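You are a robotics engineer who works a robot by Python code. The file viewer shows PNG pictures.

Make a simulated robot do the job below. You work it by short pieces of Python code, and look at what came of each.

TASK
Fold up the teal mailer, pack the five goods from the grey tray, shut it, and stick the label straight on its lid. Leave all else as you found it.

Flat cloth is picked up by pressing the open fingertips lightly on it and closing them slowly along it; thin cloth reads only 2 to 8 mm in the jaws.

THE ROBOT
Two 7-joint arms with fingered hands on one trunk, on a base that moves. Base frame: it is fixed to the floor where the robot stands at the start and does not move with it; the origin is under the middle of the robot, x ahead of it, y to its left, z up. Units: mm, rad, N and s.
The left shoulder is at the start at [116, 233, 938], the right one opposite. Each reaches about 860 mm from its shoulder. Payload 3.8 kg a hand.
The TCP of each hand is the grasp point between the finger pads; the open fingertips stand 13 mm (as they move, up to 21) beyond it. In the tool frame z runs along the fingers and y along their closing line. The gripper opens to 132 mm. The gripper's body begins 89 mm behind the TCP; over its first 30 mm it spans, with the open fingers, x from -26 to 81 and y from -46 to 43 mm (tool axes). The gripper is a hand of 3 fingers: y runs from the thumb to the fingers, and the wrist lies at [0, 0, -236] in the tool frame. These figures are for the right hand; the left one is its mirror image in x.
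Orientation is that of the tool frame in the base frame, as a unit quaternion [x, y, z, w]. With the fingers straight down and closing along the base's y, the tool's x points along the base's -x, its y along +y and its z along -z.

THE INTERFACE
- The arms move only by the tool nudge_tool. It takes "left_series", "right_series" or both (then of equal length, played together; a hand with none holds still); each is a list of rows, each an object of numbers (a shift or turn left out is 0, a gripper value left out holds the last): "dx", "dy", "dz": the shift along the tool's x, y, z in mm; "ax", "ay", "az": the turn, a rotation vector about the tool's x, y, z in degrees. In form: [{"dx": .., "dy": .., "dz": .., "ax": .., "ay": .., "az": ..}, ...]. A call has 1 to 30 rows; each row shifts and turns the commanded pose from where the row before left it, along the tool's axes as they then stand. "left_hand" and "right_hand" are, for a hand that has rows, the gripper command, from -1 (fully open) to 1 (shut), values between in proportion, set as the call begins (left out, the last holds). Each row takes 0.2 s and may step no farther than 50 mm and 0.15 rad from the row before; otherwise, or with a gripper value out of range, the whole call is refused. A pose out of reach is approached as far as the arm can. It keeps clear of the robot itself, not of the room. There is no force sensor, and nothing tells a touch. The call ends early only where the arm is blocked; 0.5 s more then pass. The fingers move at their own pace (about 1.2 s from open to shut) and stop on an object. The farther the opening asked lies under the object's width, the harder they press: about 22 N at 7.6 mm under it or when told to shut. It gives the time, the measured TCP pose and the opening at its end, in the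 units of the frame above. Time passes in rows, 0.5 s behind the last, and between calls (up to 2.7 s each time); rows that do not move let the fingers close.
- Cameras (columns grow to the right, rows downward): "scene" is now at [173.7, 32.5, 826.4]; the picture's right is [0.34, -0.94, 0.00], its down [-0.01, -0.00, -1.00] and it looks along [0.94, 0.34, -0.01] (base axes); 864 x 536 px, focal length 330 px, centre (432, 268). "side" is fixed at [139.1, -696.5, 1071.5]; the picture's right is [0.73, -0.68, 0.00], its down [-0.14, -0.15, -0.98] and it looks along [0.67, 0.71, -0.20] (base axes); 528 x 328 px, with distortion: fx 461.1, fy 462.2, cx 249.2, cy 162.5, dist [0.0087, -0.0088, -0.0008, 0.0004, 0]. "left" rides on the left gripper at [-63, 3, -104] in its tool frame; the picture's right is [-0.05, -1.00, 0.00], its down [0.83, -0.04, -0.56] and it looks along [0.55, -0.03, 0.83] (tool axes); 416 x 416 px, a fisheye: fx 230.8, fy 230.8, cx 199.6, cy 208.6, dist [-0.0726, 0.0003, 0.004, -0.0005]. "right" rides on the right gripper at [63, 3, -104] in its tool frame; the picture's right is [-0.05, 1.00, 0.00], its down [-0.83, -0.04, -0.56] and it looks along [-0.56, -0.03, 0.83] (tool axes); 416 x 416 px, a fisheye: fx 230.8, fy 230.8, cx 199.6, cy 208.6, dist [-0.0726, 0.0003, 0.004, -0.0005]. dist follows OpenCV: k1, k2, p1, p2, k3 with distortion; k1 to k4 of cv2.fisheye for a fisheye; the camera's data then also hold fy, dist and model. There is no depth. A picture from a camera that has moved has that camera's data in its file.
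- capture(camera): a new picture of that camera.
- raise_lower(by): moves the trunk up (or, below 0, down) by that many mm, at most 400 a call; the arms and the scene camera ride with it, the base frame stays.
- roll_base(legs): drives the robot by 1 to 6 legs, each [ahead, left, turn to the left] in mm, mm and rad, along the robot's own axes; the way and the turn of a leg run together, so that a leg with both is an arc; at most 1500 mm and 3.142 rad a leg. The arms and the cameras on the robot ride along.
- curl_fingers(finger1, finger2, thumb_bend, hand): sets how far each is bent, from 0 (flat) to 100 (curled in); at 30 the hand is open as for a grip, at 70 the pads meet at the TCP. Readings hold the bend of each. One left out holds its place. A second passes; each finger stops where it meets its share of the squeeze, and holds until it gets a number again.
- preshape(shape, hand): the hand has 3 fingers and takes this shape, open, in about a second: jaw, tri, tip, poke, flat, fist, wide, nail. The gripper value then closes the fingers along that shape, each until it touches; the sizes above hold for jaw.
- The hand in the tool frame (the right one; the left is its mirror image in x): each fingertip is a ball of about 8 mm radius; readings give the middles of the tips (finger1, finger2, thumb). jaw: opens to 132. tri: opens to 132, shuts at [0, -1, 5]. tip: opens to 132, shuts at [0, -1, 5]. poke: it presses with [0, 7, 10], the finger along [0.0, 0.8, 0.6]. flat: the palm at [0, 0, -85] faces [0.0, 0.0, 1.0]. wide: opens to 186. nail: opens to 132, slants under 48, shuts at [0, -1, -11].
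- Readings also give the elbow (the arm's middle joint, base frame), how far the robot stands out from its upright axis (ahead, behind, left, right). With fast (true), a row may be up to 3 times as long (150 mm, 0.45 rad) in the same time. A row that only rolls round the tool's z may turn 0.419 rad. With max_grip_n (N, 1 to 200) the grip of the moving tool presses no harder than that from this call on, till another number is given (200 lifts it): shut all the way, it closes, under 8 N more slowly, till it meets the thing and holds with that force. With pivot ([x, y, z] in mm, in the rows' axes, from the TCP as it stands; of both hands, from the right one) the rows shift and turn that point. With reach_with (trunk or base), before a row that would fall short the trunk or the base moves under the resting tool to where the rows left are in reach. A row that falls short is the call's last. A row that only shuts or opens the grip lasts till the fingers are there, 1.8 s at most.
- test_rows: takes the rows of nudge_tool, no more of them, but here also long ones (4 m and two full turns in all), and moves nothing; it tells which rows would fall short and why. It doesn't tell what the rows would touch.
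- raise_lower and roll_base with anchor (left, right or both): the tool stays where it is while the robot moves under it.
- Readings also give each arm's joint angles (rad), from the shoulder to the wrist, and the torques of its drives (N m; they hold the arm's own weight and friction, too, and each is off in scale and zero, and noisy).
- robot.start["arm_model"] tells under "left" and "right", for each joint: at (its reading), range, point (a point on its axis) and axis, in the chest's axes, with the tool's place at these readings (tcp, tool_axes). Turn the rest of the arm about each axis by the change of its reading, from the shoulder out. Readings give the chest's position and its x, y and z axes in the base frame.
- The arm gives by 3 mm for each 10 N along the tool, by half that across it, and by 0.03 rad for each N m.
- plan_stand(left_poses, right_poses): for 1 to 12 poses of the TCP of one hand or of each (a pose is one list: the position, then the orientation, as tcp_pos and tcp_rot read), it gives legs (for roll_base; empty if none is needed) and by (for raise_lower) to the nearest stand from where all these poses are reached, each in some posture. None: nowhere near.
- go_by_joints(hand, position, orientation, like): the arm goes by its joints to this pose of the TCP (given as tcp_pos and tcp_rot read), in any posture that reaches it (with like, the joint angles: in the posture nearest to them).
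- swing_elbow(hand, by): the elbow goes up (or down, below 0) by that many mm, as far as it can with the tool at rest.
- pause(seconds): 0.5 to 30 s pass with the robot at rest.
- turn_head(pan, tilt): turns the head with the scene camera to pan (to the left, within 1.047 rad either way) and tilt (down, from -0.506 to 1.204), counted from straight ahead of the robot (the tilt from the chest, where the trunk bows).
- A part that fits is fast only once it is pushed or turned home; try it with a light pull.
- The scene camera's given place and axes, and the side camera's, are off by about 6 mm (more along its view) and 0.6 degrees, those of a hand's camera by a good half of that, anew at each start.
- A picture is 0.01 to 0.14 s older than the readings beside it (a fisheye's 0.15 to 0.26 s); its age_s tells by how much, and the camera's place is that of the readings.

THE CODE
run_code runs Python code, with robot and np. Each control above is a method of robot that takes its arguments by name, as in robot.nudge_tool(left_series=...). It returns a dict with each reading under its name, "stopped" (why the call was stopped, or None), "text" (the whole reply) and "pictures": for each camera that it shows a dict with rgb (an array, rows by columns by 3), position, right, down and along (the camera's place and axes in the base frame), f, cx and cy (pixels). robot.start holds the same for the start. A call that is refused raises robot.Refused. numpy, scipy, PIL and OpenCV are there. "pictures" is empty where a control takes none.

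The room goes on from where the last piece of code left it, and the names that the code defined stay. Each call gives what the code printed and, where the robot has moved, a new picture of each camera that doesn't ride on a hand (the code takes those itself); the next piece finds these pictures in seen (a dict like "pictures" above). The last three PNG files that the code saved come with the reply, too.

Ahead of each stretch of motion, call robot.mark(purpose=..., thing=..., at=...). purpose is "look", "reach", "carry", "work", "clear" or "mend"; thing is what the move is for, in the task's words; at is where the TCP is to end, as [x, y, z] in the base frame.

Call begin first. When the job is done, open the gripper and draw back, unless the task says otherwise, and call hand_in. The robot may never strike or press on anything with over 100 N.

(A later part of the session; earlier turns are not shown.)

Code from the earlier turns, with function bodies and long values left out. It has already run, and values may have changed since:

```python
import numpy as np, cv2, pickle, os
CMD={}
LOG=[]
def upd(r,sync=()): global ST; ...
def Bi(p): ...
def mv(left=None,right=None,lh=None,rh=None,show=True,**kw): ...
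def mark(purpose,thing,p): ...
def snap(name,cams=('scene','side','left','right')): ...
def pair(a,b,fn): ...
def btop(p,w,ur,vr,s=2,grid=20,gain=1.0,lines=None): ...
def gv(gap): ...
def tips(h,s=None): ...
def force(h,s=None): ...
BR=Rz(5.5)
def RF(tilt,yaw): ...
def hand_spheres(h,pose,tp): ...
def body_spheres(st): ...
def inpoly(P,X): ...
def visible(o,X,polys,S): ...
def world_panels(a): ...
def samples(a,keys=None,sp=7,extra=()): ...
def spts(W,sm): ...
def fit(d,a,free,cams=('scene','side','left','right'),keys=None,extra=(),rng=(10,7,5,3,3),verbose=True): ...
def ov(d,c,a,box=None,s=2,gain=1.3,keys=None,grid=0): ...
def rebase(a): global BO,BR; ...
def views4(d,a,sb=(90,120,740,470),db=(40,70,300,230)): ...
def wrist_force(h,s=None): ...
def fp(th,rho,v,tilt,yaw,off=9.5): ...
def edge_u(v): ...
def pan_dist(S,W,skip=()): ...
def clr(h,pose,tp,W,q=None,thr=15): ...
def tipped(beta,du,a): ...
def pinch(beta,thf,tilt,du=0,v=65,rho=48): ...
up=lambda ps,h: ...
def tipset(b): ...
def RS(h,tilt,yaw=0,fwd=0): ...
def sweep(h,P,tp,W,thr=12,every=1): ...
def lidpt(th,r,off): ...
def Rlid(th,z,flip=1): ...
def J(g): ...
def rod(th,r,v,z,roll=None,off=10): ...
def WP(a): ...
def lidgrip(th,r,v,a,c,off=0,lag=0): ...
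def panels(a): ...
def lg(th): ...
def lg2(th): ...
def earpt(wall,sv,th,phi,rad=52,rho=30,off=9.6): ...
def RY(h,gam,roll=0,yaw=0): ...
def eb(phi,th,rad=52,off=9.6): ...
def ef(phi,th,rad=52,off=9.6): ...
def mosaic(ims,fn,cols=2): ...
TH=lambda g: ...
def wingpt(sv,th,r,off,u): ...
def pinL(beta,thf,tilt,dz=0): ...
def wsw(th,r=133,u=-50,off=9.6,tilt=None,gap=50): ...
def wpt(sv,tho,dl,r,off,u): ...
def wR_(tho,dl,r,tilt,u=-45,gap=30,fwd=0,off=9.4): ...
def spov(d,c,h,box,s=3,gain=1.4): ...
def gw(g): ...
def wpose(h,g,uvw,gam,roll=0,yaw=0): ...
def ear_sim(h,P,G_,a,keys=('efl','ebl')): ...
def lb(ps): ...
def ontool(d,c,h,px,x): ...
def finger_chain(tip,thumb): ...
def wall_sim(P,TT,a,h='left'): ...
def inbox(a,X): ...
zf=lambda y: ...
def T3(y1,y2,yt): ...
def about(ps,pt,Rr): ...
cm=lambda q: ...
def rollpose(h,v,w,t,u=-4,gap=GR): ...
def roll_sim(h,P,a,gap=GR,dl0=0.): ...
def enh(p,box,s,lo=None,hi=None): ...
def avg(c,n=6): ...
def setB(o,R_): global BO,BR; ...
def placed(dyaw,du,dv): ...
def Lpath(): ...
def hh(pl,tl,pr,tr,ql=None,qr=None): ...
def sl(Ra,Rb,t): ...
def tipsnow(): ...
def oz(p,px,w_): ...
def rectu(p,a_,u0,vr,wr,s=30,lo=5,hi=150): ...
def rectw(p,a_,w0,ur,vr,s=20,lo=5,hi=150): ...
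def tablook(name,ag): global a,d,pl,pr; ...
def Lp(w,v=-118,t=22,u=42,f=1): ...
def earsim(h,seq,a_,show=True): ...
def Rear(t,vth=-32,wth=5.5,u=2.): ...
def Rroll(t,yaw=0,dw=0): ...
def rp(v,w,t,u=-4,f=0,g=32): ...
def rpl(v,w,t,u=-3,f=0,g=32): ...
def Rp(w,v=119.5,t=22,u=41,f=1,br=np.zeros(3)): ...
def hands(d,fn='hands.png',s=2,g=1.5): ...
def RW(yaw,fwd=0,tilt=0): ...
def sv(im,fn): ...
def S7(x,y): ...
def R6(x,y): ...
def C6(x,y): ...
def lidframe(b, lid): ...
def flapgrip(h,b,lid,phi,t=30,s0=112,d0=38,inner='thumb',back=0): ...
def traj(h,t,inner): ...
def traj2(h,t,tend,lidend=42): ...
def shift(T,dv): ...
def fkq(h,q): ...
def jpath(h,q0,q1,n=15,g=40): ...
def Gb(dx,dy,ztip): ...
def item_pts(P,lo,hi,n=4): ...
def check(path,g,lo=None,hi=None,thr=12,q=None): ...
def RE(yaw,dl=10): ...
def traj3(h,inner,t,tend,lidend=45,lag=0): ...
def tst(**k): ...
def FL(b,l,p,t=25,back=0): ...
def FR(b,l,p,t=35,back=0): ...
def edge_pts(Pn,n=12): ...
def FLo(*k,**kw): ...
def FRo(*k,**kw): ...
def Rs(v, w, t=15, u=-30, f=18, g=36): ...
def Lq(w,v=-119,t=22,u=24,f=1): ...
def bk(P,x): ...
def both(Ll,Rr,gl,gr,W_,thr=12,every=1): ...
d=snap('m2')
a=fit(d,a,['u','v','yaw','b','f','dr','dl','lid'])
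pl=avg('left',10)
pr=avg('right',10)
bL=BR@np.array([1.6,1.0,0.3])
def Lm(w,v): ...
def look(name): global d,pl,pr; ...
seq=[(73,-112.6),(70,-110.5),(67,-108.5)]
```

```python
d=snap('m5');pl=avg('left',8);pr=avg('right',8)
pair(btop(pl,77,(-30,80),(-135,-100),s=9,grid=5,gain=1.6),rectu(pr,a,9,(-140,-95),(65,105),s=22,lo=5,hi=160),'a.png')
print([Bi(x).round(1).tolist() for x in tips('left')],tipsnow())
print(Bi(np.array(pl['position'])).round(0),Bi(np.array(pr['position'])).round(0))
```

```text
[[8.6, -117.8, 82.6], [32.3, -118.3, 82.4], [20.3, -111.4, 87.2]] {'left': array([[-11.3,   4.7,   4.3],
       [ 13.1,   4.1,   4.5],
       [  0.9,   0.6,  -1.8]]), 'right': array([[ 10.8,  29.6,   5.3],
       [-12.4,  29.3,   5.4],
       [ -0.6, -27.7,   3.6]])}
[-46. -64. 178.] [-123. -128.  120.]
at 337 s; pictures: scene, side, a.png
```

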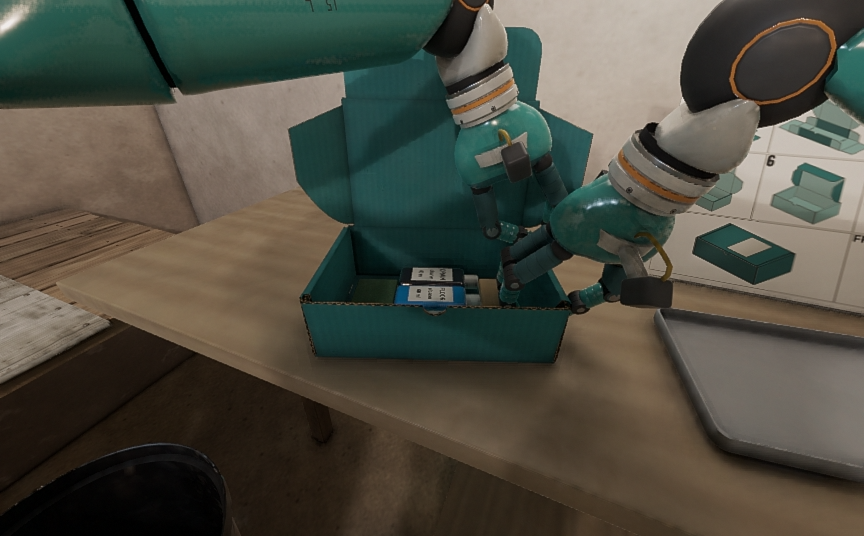

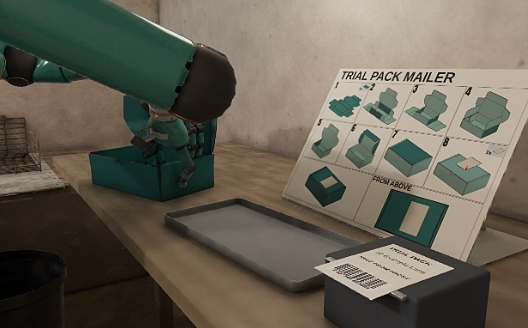

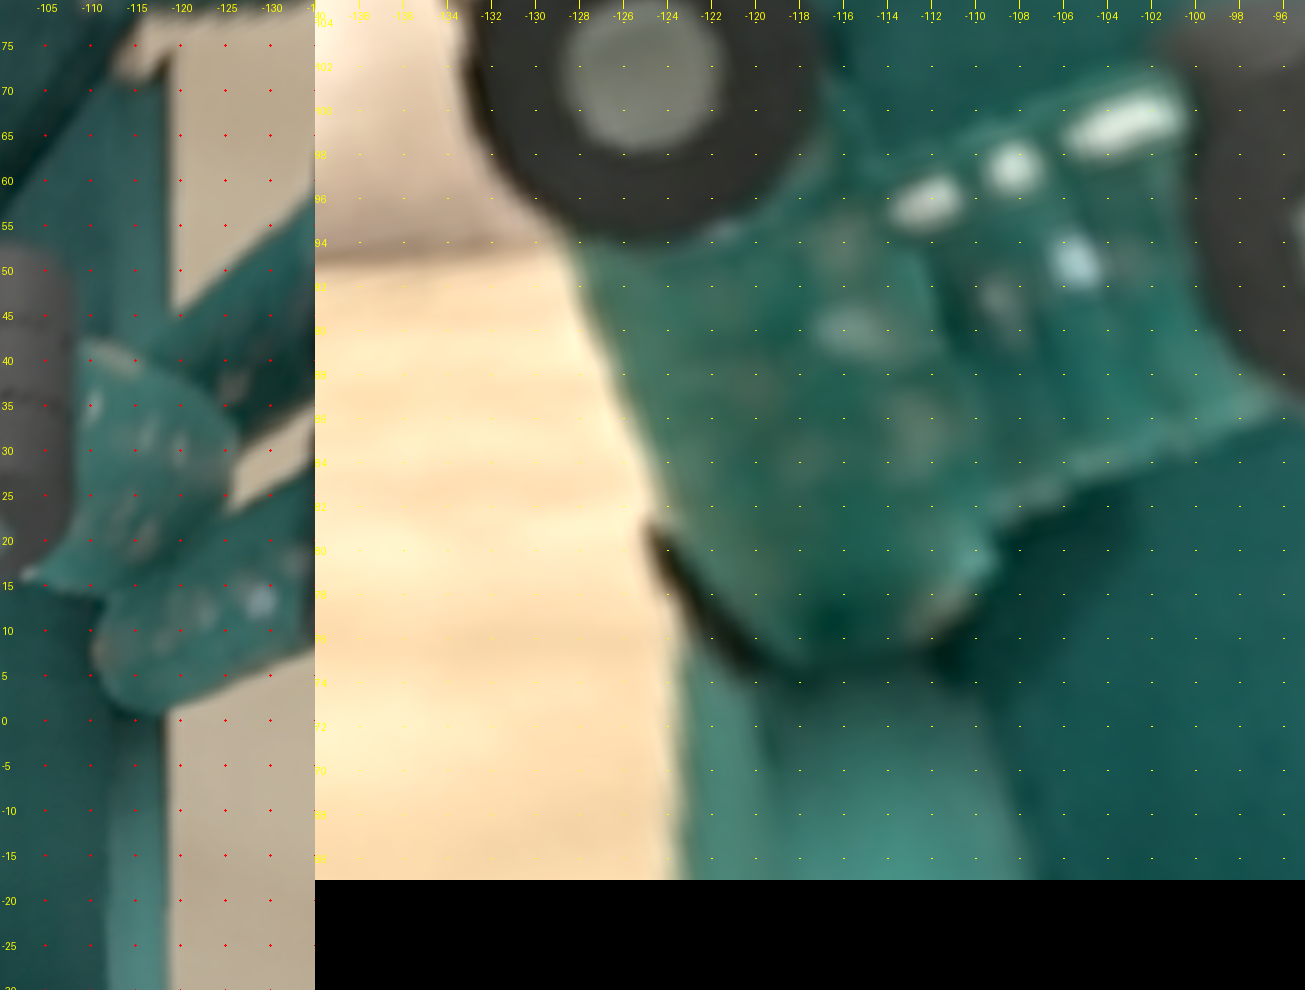

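```python
seq=[(74,-112.5),(82,-116.5),(89,-118),(90,-117.5),(87,-117.3),(84,-116),(81,-114.3),(78,-112.5),(75,-110.7),(72,-108.9)]
r=mv(left=[Lm(*s_) for s_ in seq])
def look2(name):
    global d,pl,pr
    d=snap(name);pl=avg('left',8);pr=avg('right',8)
    pair(rectu(pr,a,-72.5,(-134,-106),(62,90),s=28),rectu(pr,a,9,(-135,-100),(65,100),s=22,lo=5,hi=160),'a.png')
look2('m6')
```

```text
t 339.7 stopped: None chest [167.7, 143.4, 1177.0]
left box [  19.1 -110.    88.2] err [ 0.8 -2.6 13.3] fkerr [ 2.  -0.8 12.5] rot [-1.3 -0.2 -0.1] F [-0.9 -1.2 24.6] gap 0.0 wide [71.0, 72.0, 72.0]
   tips [[7.1, -115.1, 84.9], [30.5, -114.0, 85.3], [19.5, -108.0, 86.1]] tool [[-12.1, 3.2, 5.0], [11.3, 2.2, 4.6], [0.4, -2.7, 1.0]] q [1.319, 0.339, -0.901, 1.162, -1.82, 1.304, 2.552]
right box [ -36.7 -108.9   44.2] err [-1.3  0.9  0.5] fkerr [-0.2  2.7 -1.1] rot [ 0.1  0.  -0.1] F [-1.2 -1.2  0.6] gap 39.3 jaw [58.0, 58.0, 58.0]
   tips [[-49.2, -80.2, 43.2], [-26.3, -80.2, 50.8], [-32.9, -135.1, 33.1]] tool [[12.2, 28.4, 4.7], [-11.9, 28.5, 4.5], [-0.3, -28.4, 4.5]] q [1.014, 0.803, -0.951, 1.866, 1.004, -1.276, -0.511]
at 342 s; pictures: scene, side, a.png
```

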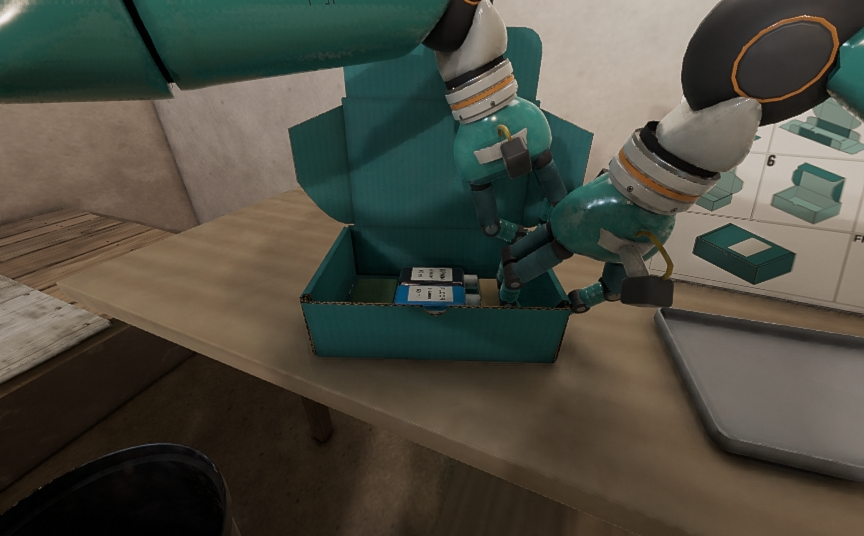

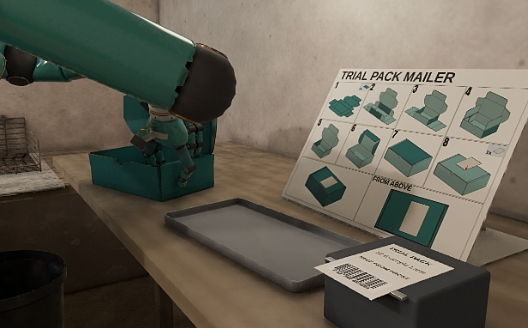

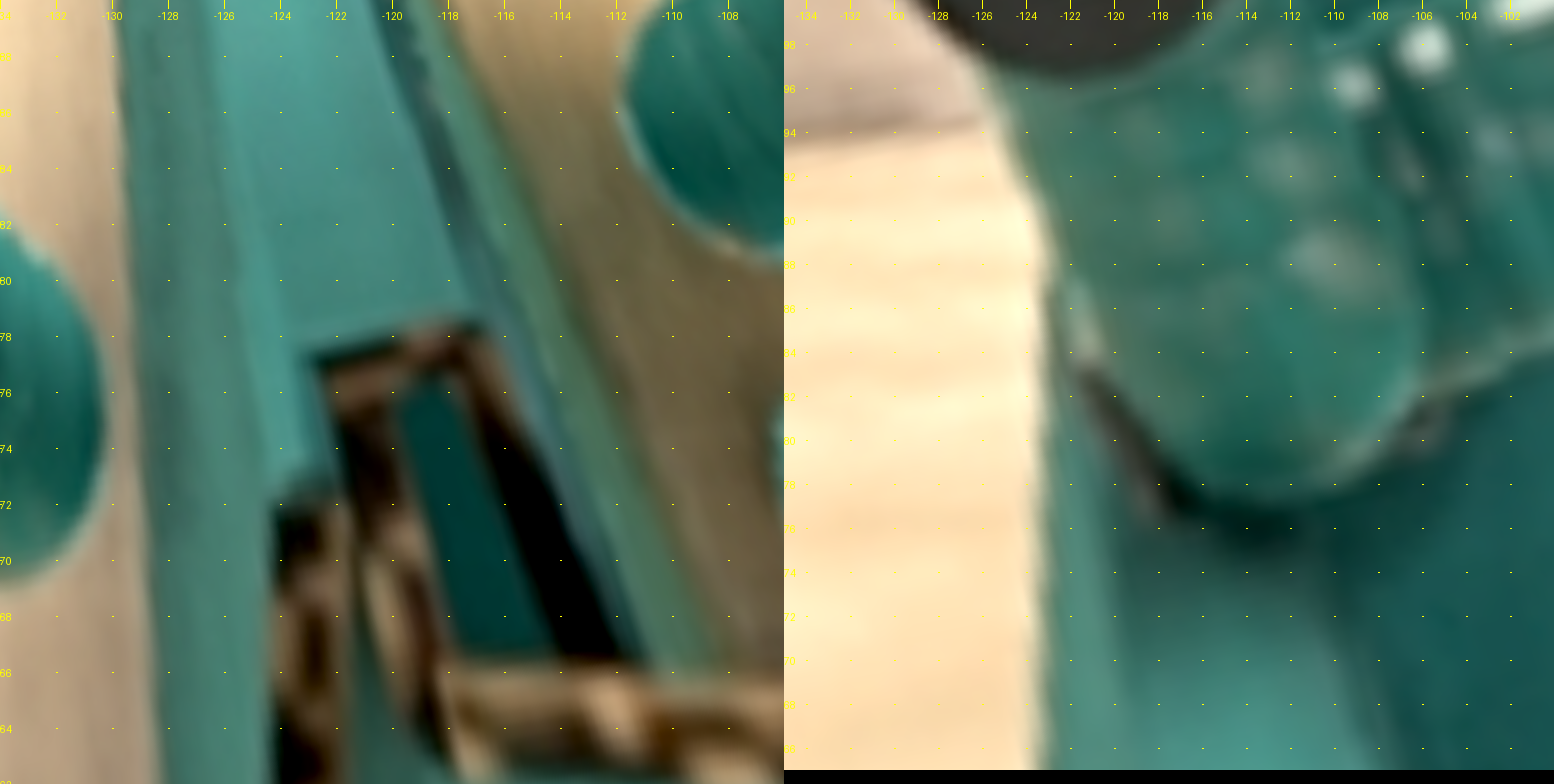

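```python
bRr=BR@np.array([-1.0,0.9,0.5])
def Rm_(v,w,g,t=15,u=-32,f=18): p_,R_=Rs(v,w,t,u,f,g);return (p_-bRr,R_)
mark('mend','right inner wall: foot back out against the ears',Rm_(-131.5,19,14)[0])
Ll=[Lm(79,-113.5),Lm(86,-117),Lm(91,-118.5),Lm(93,-119)]
Rr=[CMD['right']]*2+[Rm_(-134.5,33,36),Rm_(-133.5,33,33)]
r=mv(left=Ll,right=Rr,rh=gv(33),show=False)
Rr=[Rm_(-133,33,29),Rm_(-132.5,32,25),Rm_(-132,30,21),Rm_(-131.5,27,18),Rm_(-131.5,24,16)]
r=mv(right=Rr,rh=gv(16),max_grip_n=200)
def look3(name):
    global d,pl,pr
    d=snap(name);pl=avg('left',8);pr=avg('right',8)
    im,raw=rectw(pl,a,2.5,(0,75),(-124,-84),s=11,hi=120)
    pair(im,rectu(pr,a,-72.5,(-134,-106),(62,90),s=30),'a.png')
look3('m7');hands(d);print(tipsnow())
```

```text
t 345.6 stopped: None chest [167.7, 142.7, 1178.0]
left box [  17.8 -117.2   95.5] err [-0.5  0.3 -0.4] fkerr [-0.3  0.5 -1.4] rot [-0.3 -0.1 -0.1] F [0.4 0.3 0.2] gap 0.0 wide [73.0, 73.0, 73.0]
   tips [[6.2, -119.3, 92.1], [29.5, -119.4, 92.2], [17.2, -117.6, 94.6]] tool [[-11.7, 0.5, 3.8], [11.6, 0.5, 4.1], [-0.6, 0.0, 1.0]] q [1.347, 0.319, -0.909, 1.148, -1.826, 1.321, 2.574]
right box [ -33.2 -116.5   33.5] err [0.3 0.8 2.2] fkerr [-0.3  2.1  2.6] rot [ 0.1 -0.2  0. ] F [-2.7 -1.3  7.2] gap 16.1 jaw [69.0, 69.0, 66.0]
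   tips [[-45.2, -104.3, 30.0], [-21.8, -104.6, 37.0], [-32.7, -126.6, 30.0]] tool [[12.5, 11.9, 2.8], [-12.0, 11.4, 3.3], [0.6, -10.7, 0.7]] q [0.995, 0.813, -0.953, 1.852, 0.997, -1.248, -0.534]
{'left': array([[-11.3,   1.2,   3.8],
       [ 13. ,   0.6,   4. ],
       [  0.3,  -0.7,  -0.1]]), 'right': array([[ 11.4,  17.4,   4.6],
       [-12.9,  17.8,   5.3],
       [ -1. , -16.1,   4.2]])}
at 350 s; pictures: scene, side, a.png, hands.png
```

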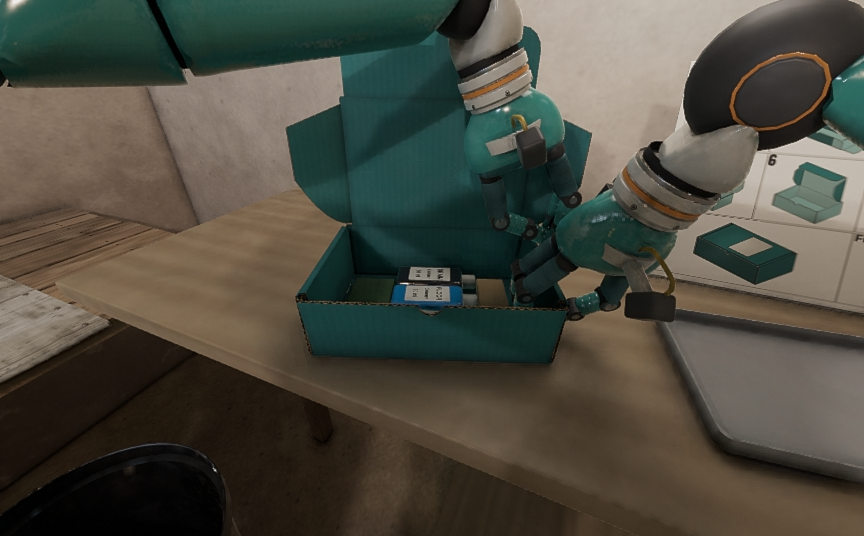

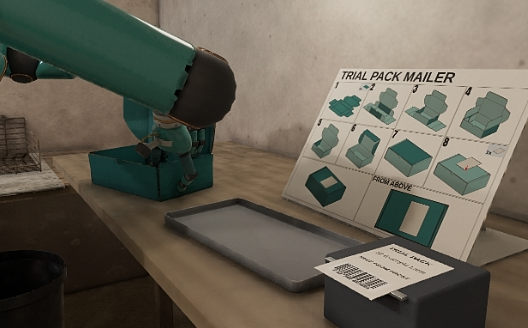

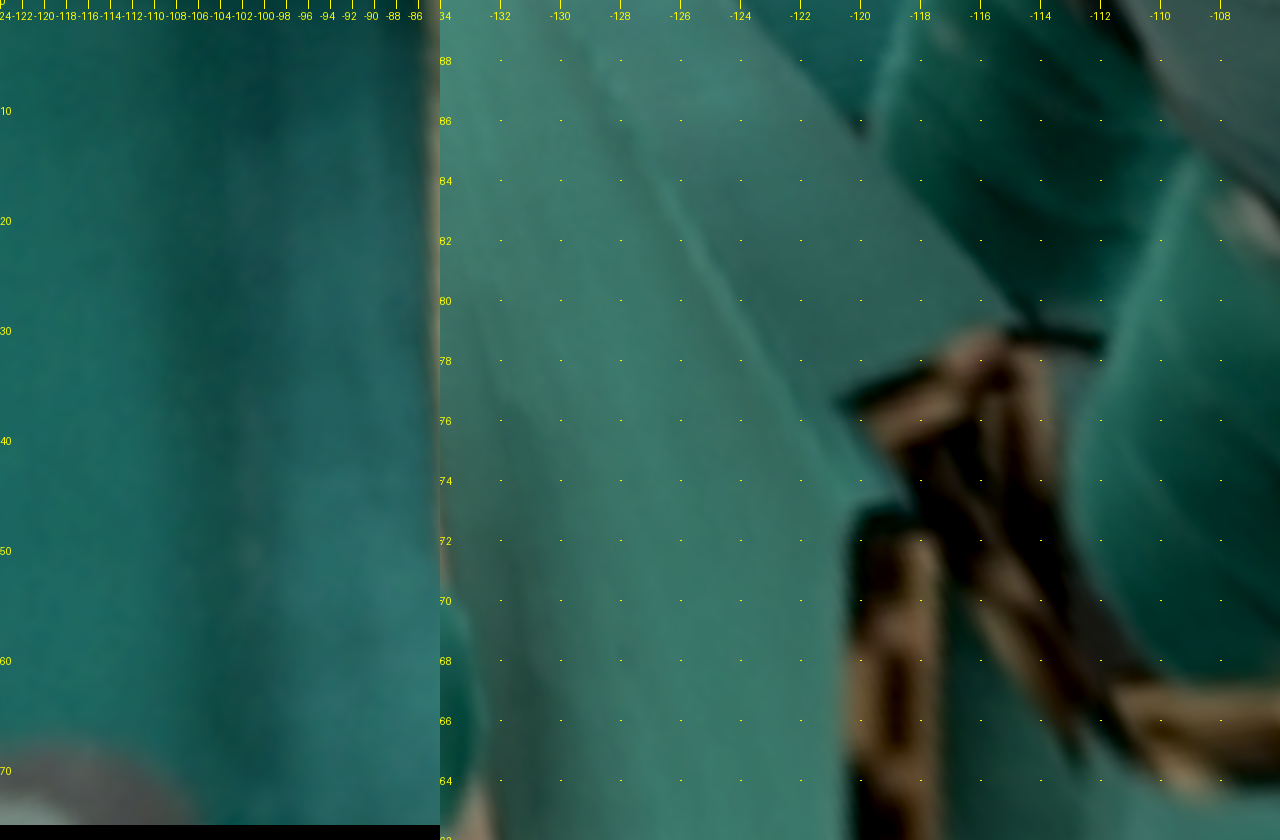

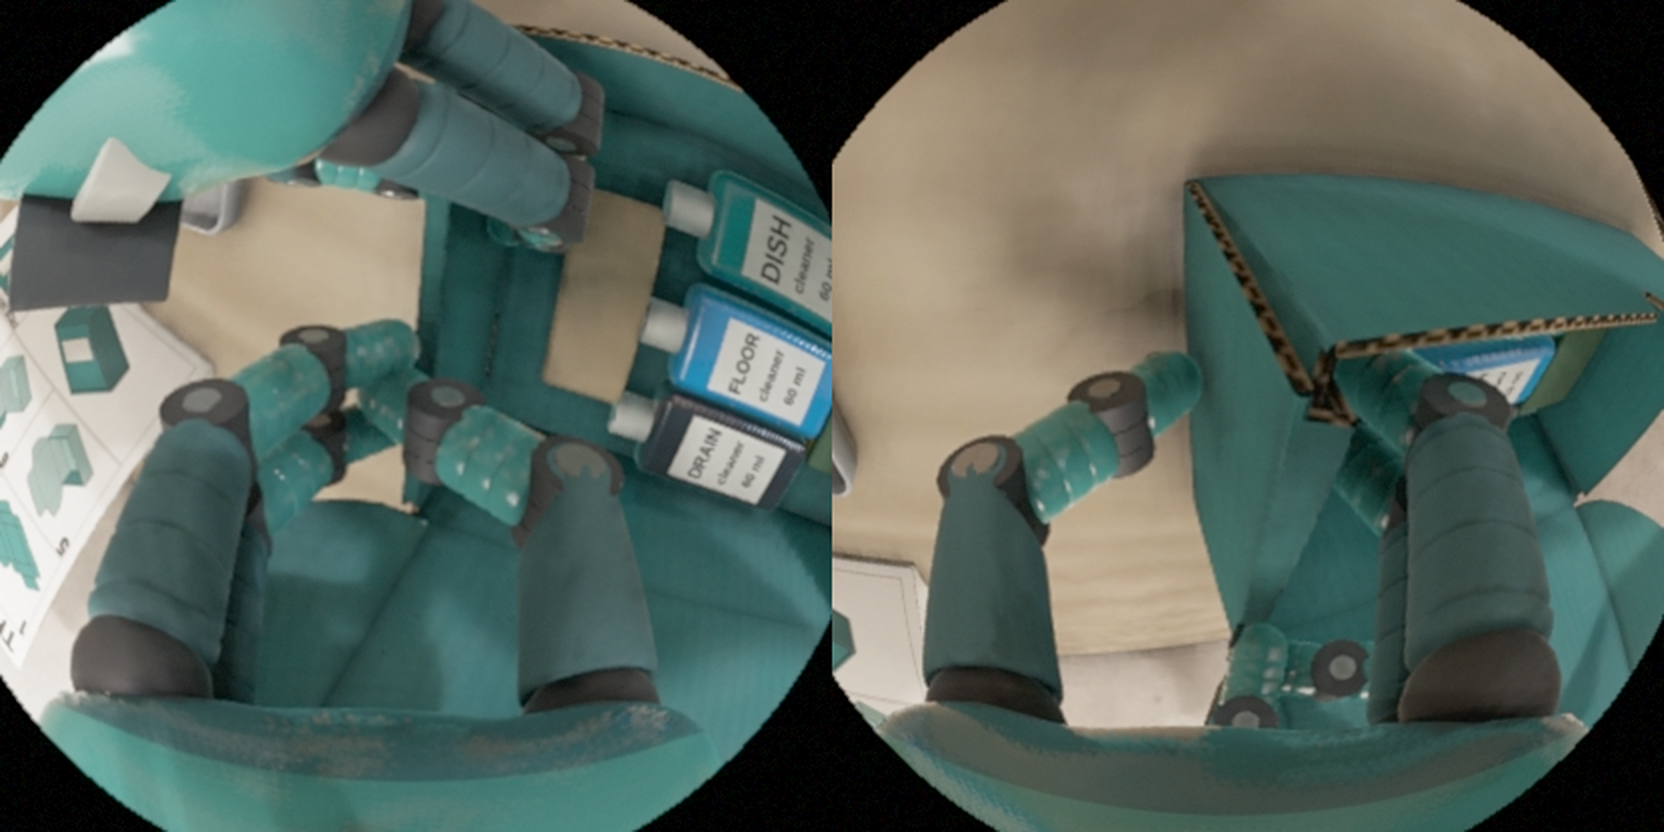

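```python
a=fit(d,dict(a,v=3,sr=61,ir=110,**{'or':90}),['u','v','yaw','b','f','lid'])
W=WP(a)
pair(btop(pl,78,(-30,80),(-135,-100),s=9,grid=5,gain=1.6),rectu(pr,a,9,(-135,-100),(65,100),s=22,lo=5,hi=160),'a.png')
print([Bi(x).round(1).tolist() for x in W['sr'][:4]])
```

```text
fit {'u': (0.8, 0.4), 'v': (2.8, 0.1), 'yaw': (-0.8, 0.1), 'b': (83.6, 0.7), 'f': (85.5, 0.3), 'lid': (3.6, 1.0)} {'scene': 125, 'side': 88, 'left': 9, 'right': 66} med 0.5
[[-73.4, -116.2, 75.1], [-73.3, -110.5, 78.3], [71.7, -112.6, 78.3], [71.6, -118.3, 75.1]]
at 350 s; pictures: a.png
```

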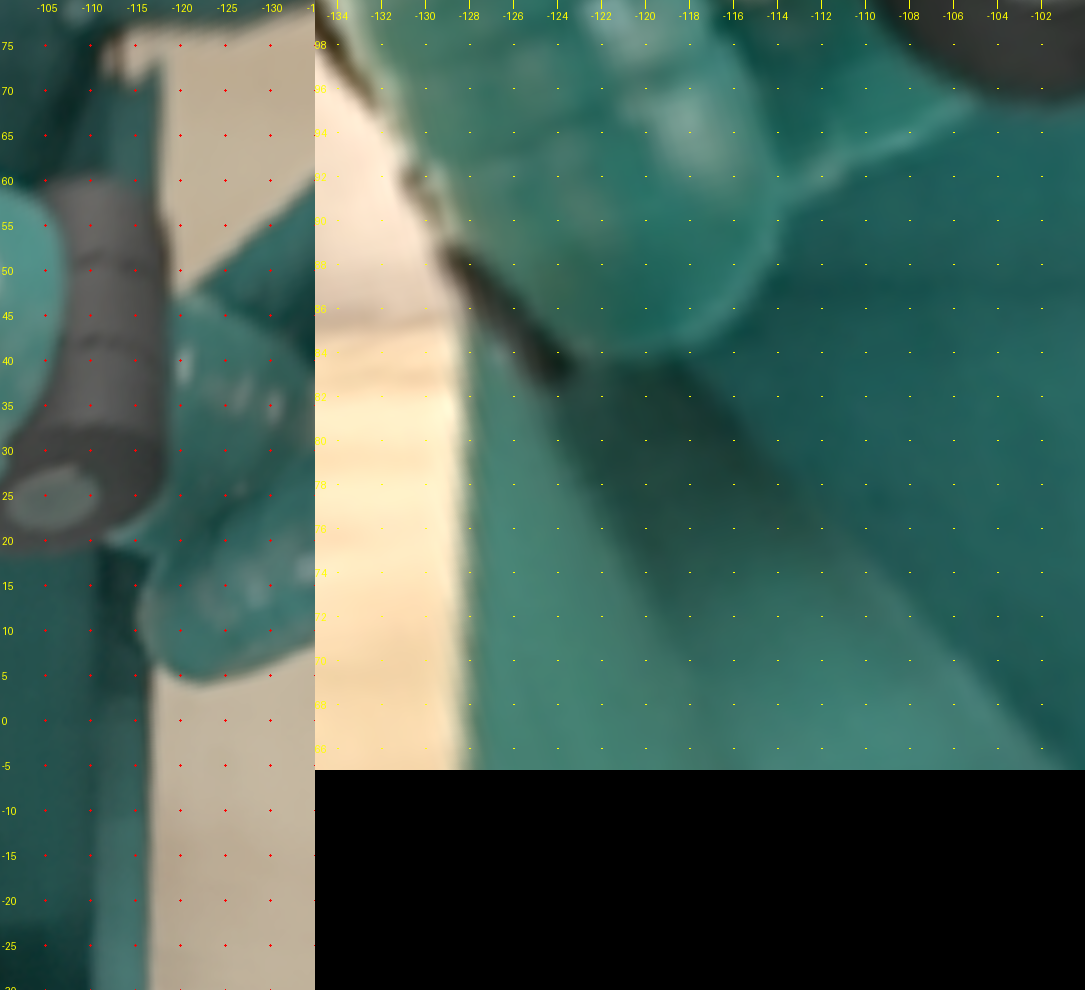

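```python
dv=5.3
Ll=[Lm(w,v+dv) for w,v in [(93,-119.3),(92,-119.3),(90,-119.3),(88,-119.3),(85,-118.8),(82,-117.6),(79,-116)]]
Rr=[Rm_(-131,22,14),Rm_(-130.7,20.5,12)]+[Rm_(-130.5,20,11)]*5
r=mv(left=Ll,right=Rr,rh=gv(11))
look3('m8');print(tipsnow())
```

```text
t 354.4 stopped: None chest [167.6, 142.8, 1177.9]
left box [  17.9 -109.8   87.6] err [-0.4 -0.6  5.7] fkerr [-1.1 -1.9  5.1] rot [-0.8 -0.3 -0.2] F [ 0.2 -1.3 12.3] gap 0.0 wide [72.0, 72.0, 74.0]
   tips [[6.1, -115.0, 84.0], [29.6, -114.7, 84.4], [18.4, -109.6, 88.1]] tool [[-11.9, 3.2, 5.3], [11.6, 2.9, 5.2], [0.5, 0.0, -0.5]] q [1.312, 0.326, -0.885, 1.168, -1.848, 1.321, 2.559]
right box [ -31.4 -117.1   28.1] err [1.9 1.6 1.4] fkerr [1.2 1.8 2.1] rot [ 0.1  0.  -0.1] F [-1.3 -0.   0.3] gap 11.3 jaw [66.0, 66.0, 67.0]
   tips [[-42.6, -102.2, 23.7], [-19.4, -102.5, 31.0], [-28.4, -130.4, 20.8]] tool [[12.0, 14.2, 4.6], [-12.3, 13.9, 4.7], [-0.6, -14.8, 4.1]] q [0.99, 0.81, -0.956, 1.838, 0.993, -1.239, -0.543]
{'left': array([[-11.4,   3.2,   4.7],
       [ 12.9,   2.6,   4.9],
       [  0.5,  -0.5,  -0. ]]), 'right': array([[ 11.5,  15.4,   5.5],
       [-13. ,  15.1,   5. ],
       [ -1.1, -13.7,   4.2]])}
at 354 s; pictures: scene, side, a.png
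```

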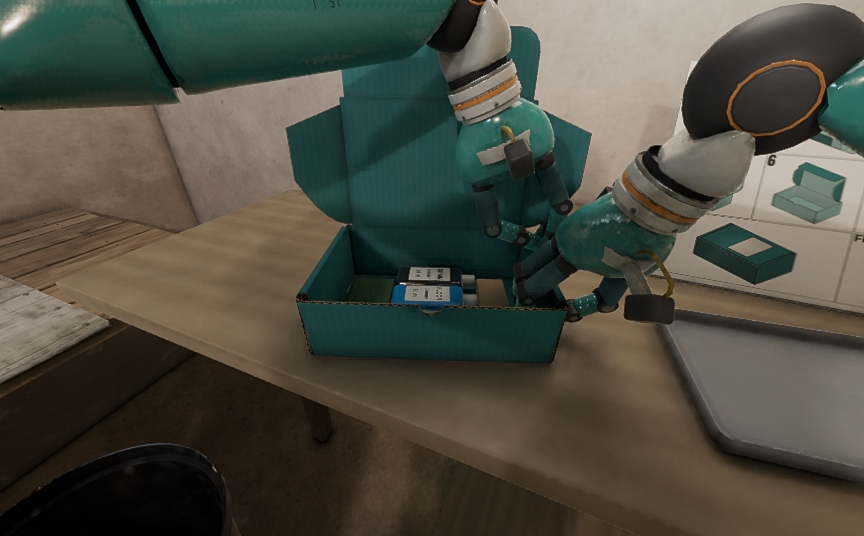

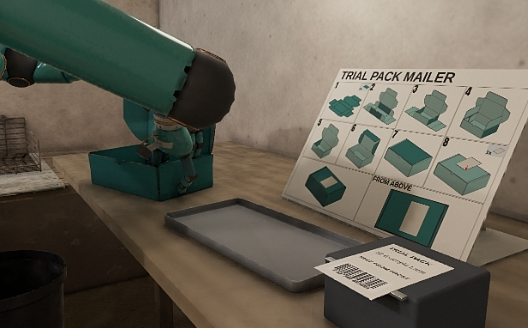

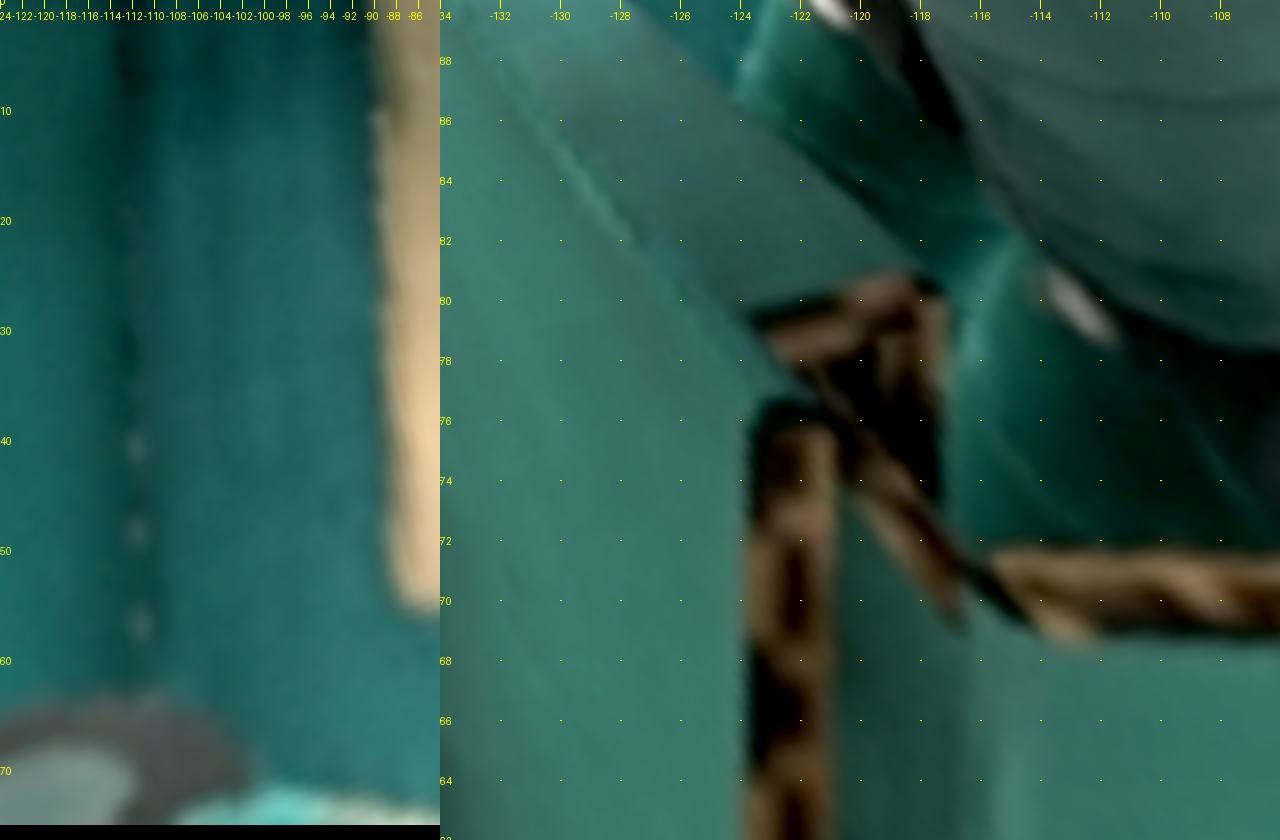

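```python
import inspect
d=snap('c0')
sv(d['scene']['rgb'] if isinstance(d['scene'],dict) else d['scene'],'s.png')
views4(d,a)
print(a)
print(ST['left_joint angles'],ST['right_joint angles'],force('left'),force('right'))
print([k for k in ST.keys()])
```

```text
{'f': 85.4958028864137, 'u': 0.7947294065603239, 'yaw': -0.8195154054372763, 'v': 2.7630053251145994, 'efl': 90, 'efr': 90.0, 'b': 83.63530188494445, 'lid': 3.5764460004086227, 'ebr': 90.0, 'or': 90, 'sr': 61, 'roll': 0, 'z': 0.0, 'ir': 110, 'ebl': 90, 'ol': 90, 'pitch': 0, 'sl': 72, 'il': 108, 'dl': 41.74929710563401, 'dr': 43.368209947791726}
[1.312, 0.326, -0.885, 1.168, -1.848, 1.321, 2.559] [0.99, 0.81, -0.956, 1.838, 0.993, -1.239, -0.543] [ 0.2 -1.3 12.3] [-1.3 -0.   0.3]
['stopped', 'text', 't', 'left_tcp_pos', 'left_tcp_rot', 'left_finger_gap', 'left_shape', 'left_bend', 'left_fingertips', 'left_joint angles', 'left_joint torques', 'left_elbow', 'right_tcp_pos', 'right_tcp_rot', 'right_finger_gap', 'right_shape', 'right_bend', 'right_fingertips', 'right_joint angles', 'right_joint torques', 'right_elbow', "left joints allow a turn about the tool's z of", "right joints allow a turn about the tool's z of", 'trunk travel left (down, up)', 'robot x, y, heading', 'stands out', 'chest position', 'chest axes', 'head pan, tilt', 'pictures']
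at 354 s; pictures: a.png, b.png, c.png
```

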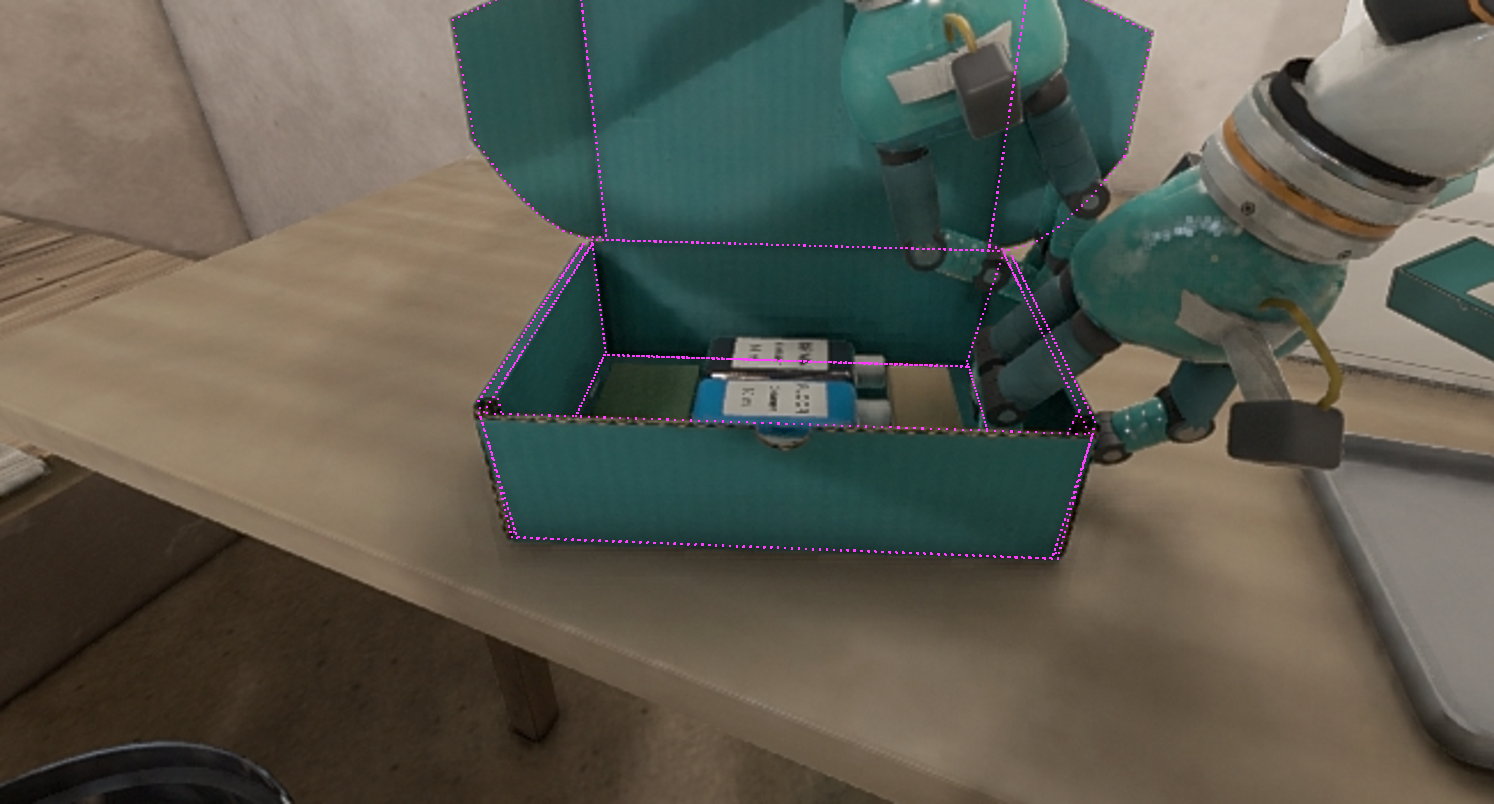

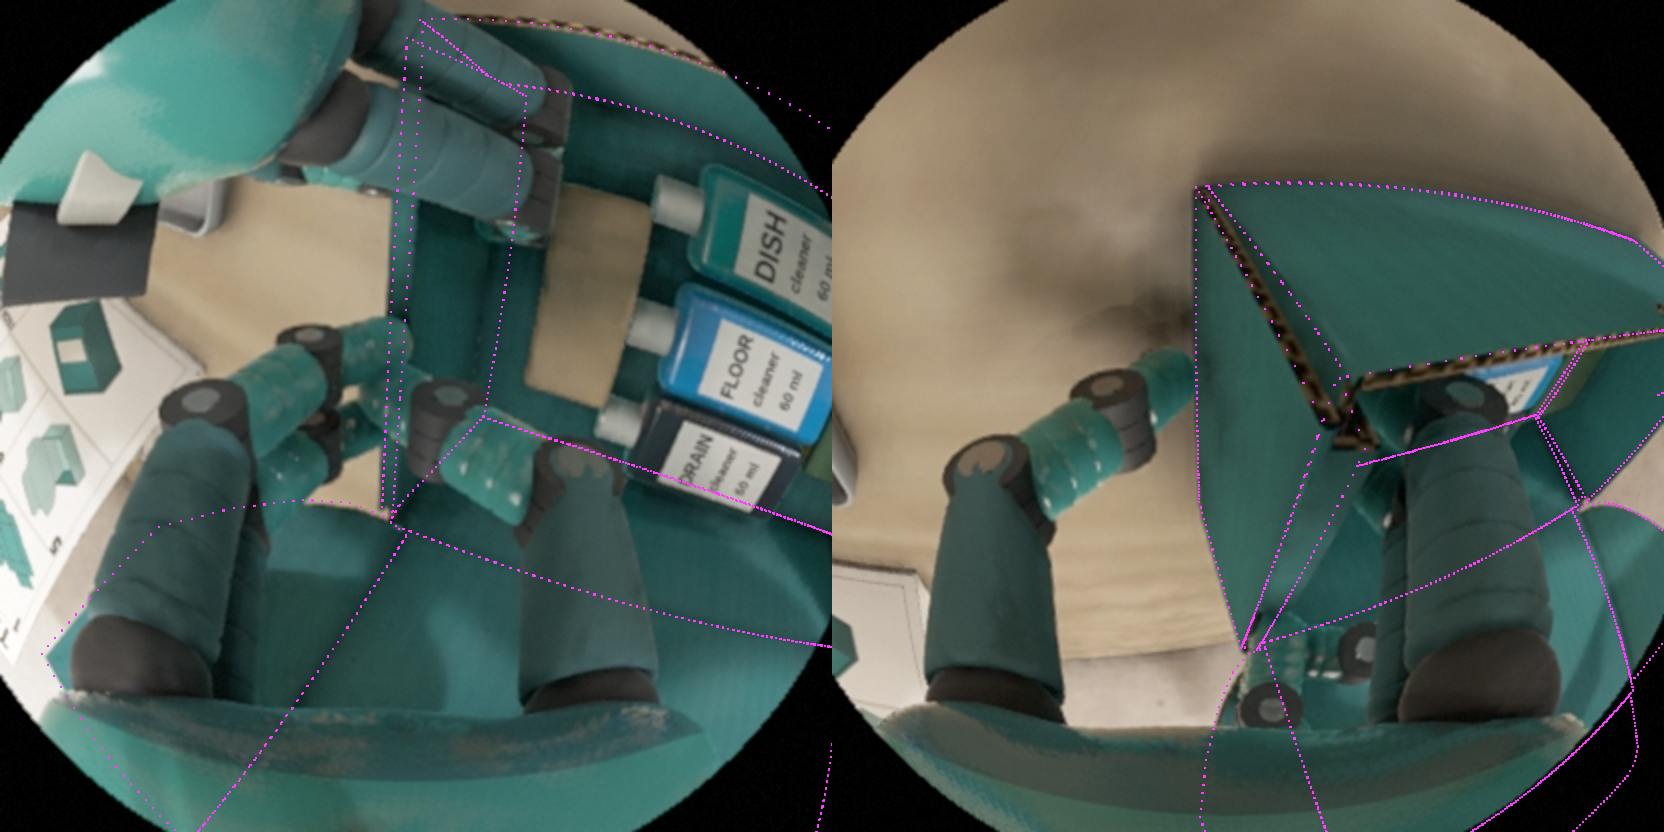

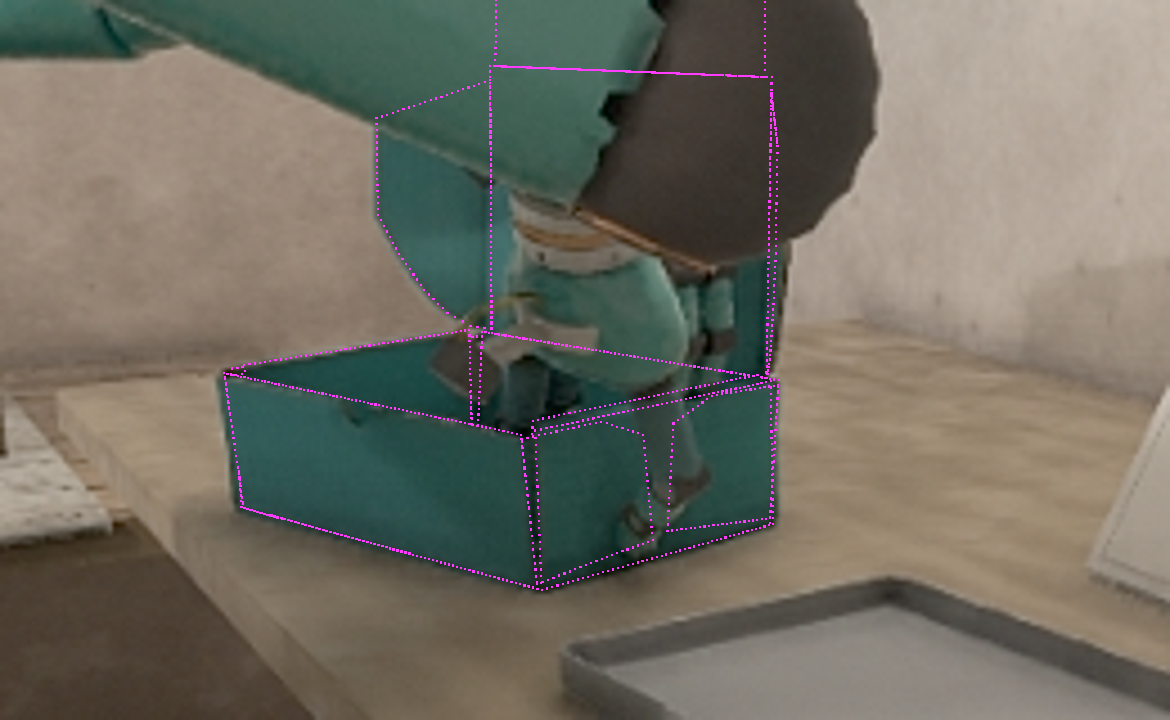

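```python
look3('c1')
print(type(LOG),len(LOG))
print(ST['text'][:1500])
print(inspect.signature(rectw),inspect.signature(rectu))
```

```text
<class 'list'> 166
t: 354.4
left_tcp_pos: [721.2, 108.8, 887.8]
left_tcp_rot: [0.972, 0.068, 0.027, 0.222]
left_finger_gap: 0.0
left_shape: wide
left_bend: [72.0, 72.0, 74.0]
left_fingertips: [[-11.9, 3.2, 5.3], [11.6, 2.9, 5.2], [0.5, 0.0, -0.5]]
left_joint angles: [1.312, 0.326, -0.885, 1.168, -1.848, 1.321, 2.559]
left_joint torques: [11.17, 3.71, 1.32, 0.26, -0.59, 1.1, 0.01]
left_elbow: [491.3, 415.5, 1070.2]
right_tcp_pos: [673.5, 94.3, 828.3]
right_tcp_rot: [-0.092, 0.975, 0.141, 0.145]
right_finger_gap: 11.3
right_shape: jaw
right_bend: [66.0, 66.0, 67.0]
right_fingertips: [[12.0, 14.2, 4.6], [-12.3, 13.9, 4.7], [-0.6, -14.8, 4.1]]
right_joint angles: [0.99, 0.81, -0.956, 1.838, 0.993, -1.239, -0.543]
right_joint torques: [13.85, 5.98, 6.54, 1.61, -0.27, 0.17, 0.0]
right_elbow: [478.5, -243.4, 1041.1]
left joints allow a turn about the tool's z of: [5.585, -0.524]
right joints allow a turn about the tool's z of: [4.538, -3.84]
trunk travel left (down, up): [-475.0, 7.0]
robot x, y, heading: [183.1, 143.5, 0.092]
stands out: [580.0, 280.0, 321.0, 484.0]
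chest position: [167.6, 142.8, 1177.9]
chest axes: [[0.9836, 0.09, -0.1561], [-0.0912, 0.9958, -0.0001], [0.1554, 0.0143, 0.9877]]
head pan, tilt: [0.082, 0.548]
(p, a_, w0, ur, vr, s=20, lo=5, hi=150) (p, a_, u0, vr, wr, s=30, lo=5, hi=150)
at 354 s; pictures: a.png
```

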